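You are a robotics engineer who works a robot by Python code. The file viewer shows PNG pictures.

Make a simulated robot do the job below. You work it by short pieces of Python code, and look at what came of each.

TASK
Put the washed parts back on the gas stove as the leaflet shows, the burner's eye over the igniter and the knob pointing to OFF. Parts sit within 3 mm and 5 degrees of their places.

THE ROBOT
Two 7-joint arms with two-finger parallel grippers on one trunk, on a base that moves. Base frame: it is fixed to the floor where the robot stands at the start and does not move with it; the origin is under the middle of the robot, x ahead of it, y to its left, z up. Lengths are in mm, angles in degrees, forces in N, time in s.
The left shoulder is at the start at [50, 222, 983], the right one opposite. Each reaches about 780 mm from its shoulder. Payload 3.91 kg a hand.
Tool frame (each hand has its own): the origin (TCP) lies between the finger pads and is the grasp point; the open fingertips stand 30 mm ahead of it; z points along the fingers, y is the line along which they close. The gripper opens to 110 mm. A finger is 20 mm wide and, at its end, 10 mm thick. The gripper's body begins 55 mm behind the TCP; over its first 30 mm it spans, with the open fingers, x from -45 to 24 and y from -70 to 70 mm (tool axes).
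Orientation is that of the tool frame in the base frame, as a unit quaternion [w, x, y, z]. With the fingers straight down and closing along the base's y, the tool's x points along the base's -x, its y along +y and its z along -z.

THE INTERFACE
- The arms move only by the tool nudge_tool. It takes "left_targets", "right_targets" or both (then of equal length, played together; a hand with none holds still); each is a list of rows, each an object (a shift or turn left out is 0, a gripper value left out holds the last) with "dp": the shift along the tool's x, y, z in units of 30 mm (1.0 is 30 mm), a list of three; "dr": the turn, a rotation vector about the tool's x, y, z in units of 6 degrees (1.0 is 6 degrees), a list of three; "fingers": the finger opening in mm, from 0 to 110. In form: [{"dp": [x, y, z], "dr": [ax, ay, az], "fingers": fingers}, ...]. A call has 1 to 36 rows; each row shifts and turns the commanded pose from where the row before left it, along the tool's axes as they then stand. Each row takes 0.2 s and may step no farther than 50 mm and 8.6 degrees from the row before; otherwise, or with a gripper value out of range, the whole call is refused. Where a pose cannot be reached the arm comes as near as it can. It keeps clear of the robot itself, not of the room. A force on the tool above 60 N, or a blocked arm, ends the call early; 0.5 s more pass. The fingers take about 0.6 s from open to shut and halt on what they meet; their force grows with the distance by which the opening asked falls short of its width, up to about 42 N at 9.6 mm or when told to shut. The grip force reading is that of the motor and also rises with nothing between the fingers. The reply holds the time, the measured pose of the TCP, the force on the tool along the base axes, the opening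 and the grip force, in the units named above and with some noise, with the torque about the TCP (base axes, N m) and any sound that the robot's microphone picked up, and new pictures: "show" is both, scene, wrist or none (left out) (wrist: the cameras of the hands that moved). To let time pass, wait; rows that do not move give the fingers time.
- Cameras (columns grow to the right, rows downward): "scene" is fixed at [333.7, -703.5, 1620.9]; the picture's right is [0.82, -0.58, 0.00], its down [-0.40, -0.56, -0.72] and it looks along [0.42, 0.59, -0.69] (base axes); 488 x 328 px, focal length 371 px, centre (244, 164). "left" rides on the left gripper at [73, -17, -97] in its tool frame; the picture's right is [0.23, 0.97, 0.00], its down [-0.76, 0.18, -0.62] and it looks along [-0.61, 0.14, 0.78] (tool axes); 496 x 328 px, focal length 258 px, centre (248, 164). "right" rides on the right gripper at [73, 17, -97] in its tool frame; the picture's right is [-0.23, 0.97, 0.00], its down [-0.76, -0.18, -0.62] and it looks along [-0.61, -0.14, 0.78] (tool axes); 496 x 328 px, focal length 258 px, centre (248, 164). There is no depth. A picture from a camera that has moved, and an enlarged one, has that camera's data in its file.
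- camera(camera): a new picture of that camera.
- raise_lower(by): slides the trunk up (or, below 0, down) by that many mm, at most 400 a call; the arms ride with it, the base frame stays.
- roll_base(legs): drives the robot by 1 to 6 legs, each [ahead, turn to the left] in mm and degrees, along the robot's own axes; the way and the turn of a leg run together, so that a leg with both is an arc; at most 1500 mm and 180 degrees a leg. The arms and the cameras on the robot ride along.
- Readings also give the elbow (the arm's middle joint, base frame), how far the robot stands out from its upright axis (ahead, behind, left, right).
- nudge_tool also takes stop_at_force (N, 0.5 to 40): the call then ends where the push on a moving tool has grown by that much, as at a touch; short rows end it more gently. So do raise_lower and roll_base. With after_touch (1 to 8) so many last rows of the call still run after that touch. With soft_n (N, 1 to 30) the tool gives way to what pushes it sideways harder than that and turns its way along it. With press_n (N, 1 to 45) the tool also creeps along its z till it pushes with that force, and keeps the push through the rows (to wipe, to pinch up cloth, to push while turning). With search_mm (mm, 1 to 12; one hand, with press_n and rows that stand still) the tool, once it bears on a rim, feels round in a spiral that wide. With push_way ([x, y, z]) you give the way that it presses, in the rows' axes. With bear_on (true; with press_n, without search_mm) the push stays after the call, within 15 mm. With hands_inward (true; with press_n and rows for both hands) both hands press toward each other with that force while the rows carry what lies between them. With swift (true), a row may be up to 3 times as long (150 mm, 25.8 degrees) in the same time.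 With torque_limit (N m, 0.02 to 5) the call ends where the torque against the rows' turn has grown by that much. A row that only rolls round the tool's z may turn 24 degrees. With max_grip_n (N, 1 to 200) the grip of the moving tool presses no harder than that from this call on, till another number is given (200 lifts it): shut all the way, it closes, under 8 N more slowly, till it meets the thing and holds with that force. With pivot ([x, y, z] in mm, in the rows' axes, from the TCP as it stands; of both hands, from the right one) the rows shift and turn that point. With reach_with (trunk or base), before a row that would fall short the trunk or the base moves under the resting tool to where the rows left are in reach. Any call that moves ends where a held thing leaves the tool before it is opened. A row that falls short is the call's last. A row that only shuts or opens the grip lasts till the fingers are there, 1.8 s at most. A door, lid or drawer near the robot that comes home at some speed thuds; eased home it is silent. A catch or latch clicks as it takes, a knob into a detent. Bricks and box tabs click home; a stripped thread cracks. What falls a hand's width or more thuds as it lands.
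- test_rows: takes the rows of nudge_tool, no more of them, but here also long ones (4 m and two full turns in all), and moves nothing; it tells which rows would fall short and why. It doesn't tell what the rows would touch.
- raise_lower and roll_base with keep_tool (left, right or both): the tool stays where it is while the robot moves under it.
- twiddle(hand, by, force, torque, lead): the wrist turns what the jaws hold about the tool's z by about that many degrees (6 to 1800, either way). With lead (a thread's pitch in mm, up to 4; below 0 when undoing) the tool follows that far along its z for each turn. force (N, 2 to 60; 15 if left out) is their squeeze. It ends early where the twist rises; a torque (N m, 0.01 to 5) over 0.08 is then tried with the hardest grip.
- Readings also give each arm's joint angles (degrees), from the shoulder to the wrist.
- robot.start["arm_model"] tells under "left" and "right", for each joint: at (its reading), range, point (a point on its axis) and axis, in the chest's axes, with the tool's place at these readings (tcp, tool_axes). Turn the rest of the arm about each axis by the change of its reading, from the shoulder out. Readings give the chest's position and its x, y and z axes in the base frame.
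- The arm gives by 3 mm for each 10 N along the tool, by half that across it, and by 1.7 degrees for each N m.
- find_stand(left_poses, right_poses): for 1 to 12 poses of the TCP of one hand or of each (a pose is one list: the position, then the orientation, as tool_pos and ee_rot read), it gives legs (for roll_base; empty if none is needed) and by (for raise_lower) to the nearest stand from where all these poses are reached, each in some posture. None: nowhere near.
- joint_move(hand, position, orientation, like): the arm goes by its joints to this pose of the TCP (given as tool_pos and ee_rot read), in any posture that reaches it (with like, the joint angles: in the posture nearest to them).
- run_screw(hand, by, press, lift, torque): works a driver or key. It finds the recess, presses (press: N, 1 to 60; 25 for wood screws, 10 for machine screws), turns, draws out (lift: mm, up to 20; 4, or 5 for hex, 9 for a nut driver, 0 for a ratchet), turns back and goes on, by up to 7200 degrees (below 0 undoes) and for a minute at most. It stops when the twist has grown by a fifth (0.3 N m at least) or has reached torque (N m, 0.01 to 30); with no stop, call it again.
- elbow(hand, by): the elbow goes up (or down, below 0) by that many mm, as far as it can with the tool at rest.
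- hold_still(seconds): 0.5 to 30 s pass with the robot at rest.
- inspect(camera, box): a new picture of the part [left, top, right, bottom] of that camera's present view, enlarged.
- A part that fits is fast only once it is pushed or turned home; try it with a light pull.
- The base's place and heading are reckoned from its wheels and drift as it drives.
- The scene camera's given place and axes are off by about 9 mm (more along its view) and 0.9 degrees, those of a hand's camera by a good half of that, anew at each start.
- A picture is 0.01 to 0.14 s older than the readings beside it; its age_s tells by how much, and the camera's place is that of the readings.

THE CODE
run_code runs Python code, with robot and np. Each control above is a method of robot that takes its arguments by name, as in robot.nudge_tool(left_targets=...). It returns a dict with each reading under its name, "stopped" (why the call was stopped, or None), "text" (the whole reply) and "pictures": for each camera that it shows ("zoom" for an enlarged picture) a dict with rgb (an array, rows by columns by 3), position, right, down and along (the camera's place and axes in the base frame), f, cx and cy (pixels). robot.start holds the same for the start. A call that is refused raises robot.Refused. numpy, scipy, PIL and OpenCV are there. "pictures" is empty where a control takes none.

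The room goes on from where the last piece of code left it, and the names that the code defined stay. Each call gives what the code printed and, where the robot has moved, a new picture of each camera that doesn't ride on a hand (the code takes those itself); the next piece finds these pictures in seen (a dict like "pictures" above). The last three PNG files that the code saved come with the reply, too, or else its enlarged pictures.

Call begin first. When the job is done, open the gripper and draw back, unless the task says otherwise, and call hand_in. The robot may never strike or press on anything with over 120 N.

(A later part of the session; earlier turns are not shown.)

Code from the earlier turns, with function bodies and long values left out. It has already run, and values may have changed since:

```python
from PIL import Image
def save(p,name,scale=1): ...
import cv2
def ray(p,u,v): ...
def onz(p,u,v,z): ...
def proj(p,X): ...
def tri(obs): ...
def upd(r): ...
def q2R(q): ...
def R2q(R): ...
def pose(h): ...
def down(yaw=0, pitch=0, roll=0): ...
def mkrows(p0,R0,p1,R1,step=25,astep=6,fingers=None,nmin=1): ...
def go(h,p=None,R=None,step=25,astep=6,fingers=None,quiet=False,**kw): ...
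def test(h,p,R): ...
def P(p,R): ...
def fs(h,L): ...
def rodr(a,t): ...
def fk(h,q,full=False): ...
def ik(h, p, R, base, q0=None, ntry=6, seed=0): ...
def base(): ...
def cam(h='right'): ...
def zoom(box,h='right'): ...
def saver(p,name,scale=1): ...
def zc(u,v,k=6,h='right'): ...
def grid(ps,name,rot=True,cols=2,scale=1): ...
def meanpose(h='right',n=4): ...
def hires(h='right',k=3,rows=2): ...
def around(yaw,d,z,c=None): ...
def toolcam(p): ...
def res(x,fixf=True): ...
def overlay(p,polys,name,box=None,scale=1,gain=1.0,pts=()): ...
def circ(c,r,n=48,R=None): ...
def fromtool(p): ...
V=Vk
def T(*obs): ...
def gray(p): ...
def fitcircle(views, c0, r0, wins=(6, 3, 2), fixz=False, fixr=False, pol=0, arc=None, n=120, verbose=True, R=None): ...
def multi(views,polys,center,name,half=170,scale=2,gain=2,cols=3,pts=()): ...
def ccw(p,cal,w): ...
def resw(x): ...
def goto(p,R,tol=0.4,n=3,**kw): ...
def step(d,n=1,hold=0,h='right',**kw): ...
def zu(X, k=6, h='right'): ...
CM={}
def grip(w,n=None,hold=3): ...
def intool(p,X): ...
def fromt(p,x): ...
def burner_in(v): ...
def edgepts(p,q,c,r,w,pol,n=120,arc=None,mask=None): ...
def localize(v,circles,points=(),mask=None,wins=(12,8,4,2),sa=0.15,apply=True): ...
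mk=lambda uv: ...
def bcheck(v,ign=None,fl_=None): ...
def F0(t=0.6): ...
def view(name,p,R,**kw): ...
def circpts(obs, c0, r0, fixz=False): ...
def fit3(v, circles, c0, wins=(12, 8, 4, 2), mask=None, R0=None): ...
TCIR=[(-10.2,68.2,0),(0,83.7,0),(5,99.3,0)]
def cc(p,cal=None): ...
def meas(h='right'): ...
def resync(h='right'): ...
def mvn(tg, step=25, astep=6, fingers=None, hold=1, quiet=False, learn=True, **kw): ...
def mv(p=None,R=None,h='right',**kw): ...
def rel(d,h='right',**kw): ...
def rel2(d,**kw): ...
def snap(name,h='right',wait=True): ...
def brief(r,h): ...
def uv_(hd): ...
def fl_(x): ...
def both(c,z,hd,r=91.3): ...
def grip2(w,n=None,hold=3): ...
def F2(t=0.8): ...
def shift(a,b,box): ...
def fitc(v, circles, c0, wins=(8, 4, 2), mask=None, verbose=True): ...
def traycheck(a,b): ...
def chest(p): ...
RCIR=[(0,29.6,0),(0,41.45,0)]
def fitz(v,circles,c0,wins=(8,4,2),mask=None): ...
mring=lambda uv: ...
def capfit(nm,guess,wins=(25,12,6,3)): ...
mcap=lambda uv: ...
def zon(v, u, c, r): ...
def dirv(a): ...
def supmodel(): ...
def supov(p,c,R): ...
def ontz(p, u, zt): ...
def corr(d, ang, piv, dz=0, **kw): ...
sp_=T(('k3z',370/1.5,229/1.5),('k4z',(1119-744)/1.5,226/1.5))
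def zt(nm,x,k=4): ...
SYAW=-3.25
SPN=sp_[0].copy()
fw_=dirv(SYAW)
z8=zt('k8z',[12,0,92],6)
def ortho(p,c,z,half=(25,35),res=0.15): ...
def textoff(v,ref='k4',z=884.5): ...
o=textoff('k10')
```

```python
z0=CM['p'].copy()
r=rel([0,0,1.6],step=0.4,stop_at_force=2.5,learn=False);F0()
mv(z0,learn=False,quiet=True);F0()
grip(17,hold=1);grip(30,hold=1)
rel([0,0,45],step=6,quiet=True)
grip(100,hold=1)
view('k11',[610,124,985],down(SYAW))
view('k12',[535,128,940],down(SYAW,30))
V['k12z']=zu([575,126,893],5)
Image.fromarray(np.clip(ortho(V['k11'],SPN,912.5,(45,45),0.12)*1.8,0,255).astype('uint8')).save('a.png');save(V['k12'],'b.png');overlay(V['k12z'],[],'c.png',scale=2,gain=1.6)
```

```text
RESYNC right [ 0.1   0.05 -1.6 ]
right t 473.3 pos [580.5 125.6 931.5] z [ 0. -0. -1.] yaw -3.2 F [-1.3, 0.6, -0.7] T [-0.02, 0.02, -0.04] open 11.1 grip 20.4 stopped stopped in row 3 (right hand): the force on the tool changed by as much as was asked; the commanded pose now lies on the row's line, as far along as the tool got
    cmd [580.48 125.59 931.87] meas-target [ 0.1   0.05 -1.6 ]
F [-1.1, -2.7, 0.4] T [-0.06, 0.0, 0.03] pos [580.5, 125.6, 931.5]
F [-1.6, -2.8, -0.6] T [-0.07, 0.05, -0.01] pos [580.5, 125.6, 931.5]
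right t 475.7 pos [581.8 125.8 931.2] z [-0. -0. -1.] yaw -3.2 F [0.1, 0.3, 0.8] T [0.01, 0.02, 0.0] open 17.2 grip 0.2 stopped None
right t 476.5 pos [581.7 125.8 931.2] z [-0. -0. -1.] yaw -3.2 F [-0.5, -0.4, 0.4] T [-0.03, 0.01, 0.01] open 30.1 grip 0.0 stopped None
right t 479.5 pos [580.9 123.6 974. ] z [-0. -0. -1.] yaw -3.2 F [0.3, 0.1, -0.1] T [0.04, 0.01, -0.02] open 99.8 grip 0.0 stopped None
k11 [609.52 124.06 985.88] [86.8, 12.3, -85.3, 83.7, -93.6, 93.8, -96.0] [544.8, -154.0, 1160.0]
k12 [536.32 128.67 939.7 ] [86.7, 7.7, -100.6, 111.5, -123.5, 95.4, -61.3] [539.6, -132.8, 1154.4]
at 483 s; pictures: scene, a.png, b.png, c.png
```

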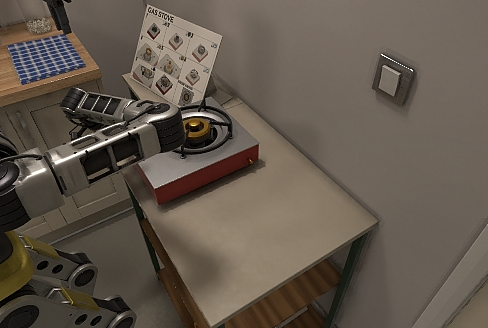

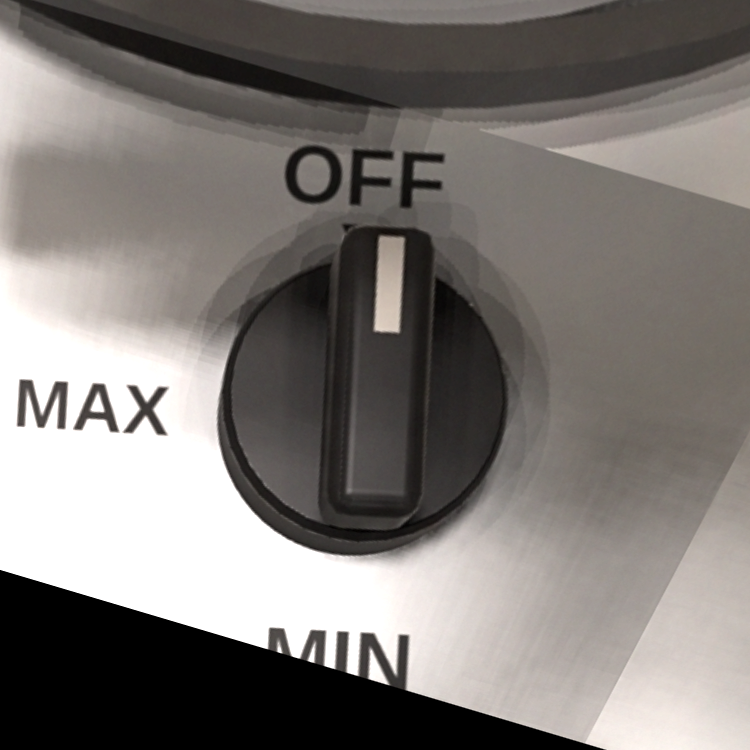

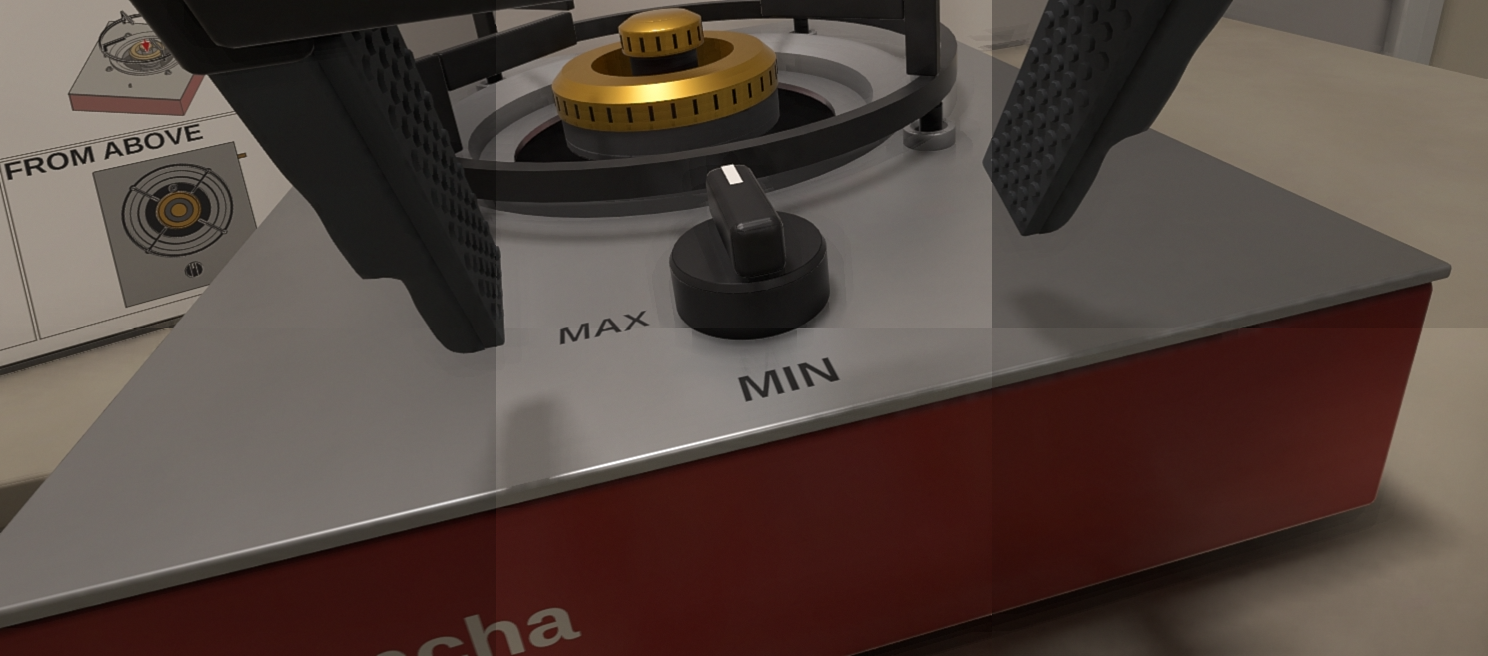

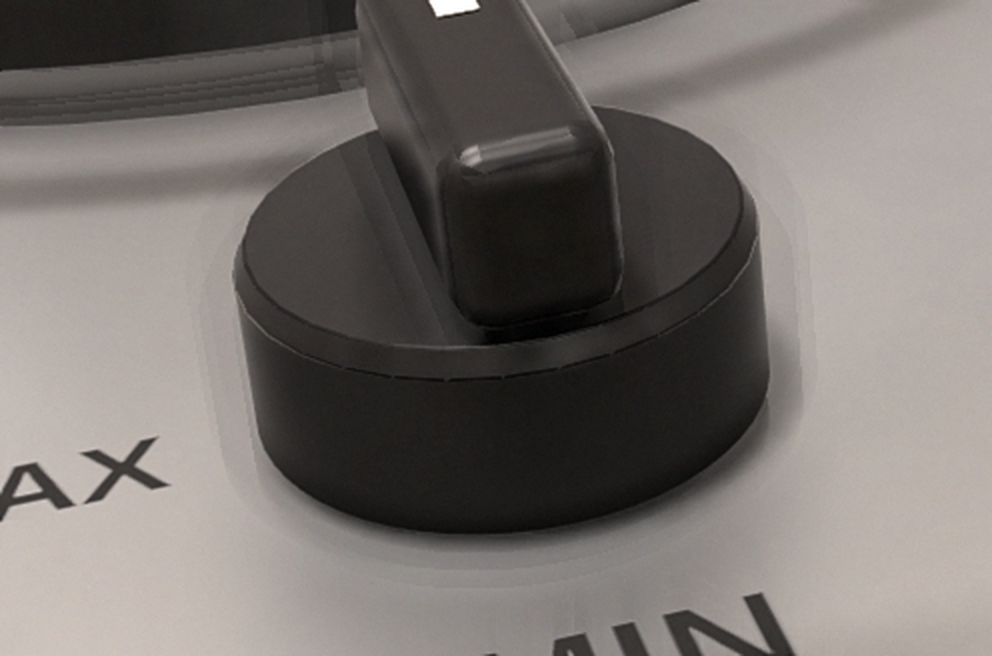

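```python
mv([560,125,1010],down(SYAW),quiet=True)
test('right',[700,120,1040],down(SYAW,-8))
view('f1',[700,120,1040],down(SYAW,-8))
p=V['f1'];ctr=SPN+154.5*dirv(SYAW);print('stove centre from spindle',ctr)
t_,_=fit3('f1',TCIR,[ctr[0],ctr[1],886.3],wins=(10,5,3,2));r_,_=fit3('f1',RCIR,[ctr[0],ctr[1],908.4],wins=(10,5,3,2))
c_=fitz('f1',[(0,16.42,0)],[r_[0],r_[1],r_[2]+13.6],wins=(4,2));s_=fitz('f1',[(0,116.2,1)],[r_[0],r_[1],906],wins=(6,3,2))
save(p,'a.png')
```

```text
every row is in reach
f1 [ 700.75  119.31 1039.45] [92.9, 0.7, -82.0, 43.2, -87.3, 102.0, -123.5] [537.9, -93.3, 1193.4]
stove centre from spindle [734.74 116.95 896.13]
f1 centre [735.34 116.51 886.91] tilt about x,y [0.11 0.53] in tool [-55.37  -0.87 146.31] n [190, 159, 131] mad 0.40
f1 centre [735.19 117.67 908.96] tilt about x,y [0.04 0.33] in tool [-52.13   0.28 124.49] n [199, 200] mad 0.26
f1 centre [735.31 117.37 922.56] n [128] mad 0.84
f1 centre [734.54 116.11 906.  ] n [108] mad 0.30
at 487 s; pictures: scene, a.png
```

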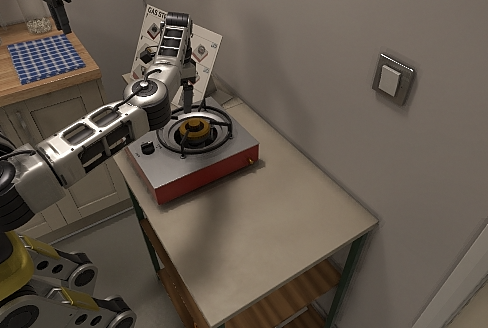

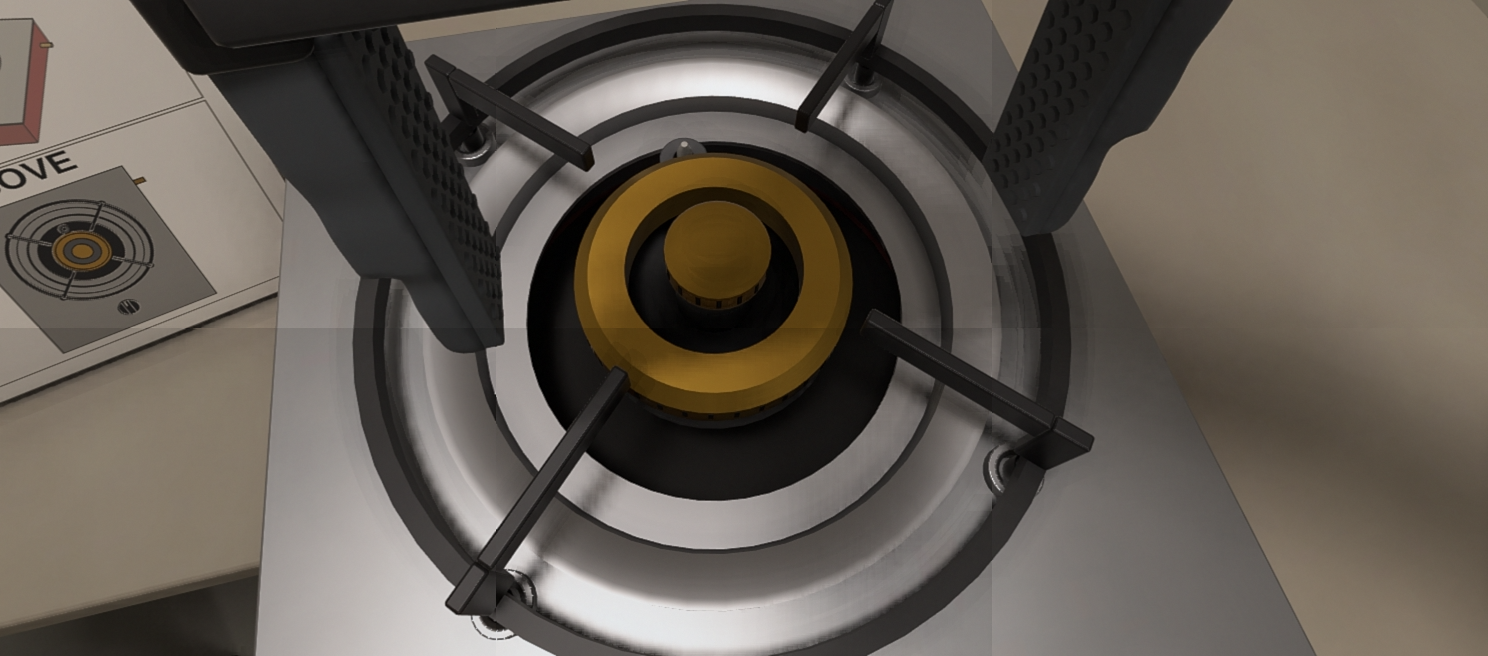

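```python
mv([640,40,1110],down(0),quiet=True,fingers=110)
test('right',chest([400,-300,1110]),down(base()[2]))
mv(chest([400,-300,1110]),down(base()[2]))
r=upd(robot.nudge_tool(left_targets=[{'fingers':110.0},{'dp':[0,0,0]},{'dp':[0,0,0]}],max_grip_n=200));brief(r,'left')
r=upd(robot.roll_base(legs=[[-130,0]]));print(base(),r['stopped'])
save(zoom([110,85,275,196],'scene'),'a.png',2)
```

```text
every row is in reach
right t 490.3 pos [ 605.2 -181.5 1111.2] z [ 0.  0. -1.] yaw 9.4 F [0.4, -0.1, 0.6] T [0.02, 0.01, 0.0] open 109.8 grip 0.1 stopped None
    cmd [ 604.03 -180.86 1110.27] meas-target [1.2  0.42 1.06]
left t 491.5 pos [ 510.9  368.8 1213.2] z [ 0. -0. -1.] yaw 9.5 F [-0.3, 0.2, -0.1] T [0.0, -0.03, -0.01] open 109.9 grip 0.1 stopped None
(37.5, 28.3, 9.5, 1174.6) None
at 493 s; pictures: scene, a.png
```

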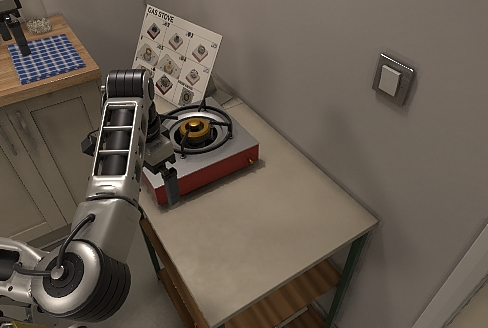

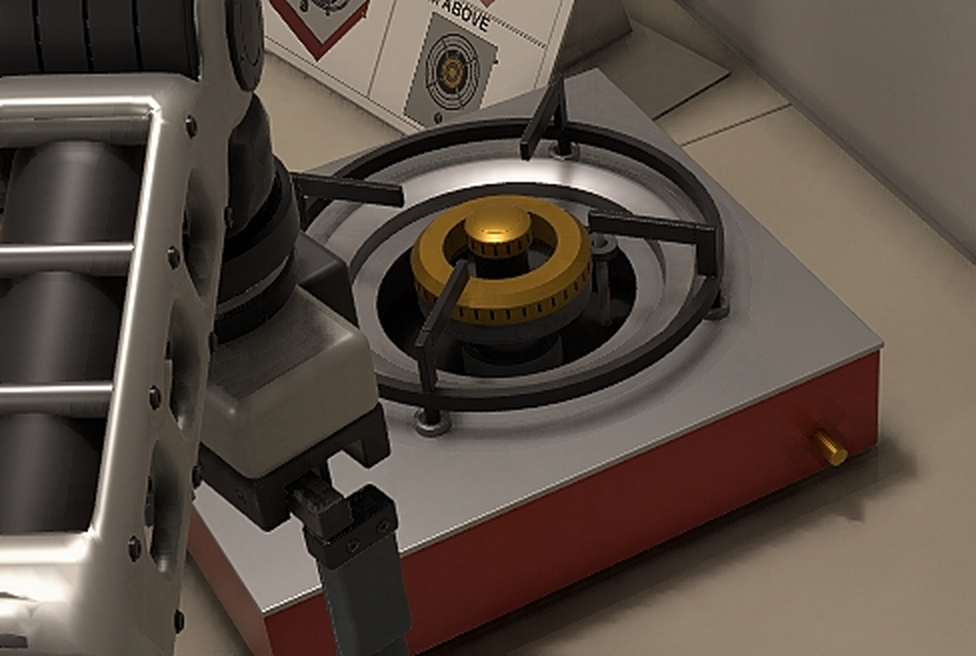

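Request:
hand_in()

```text
Handed in.
```

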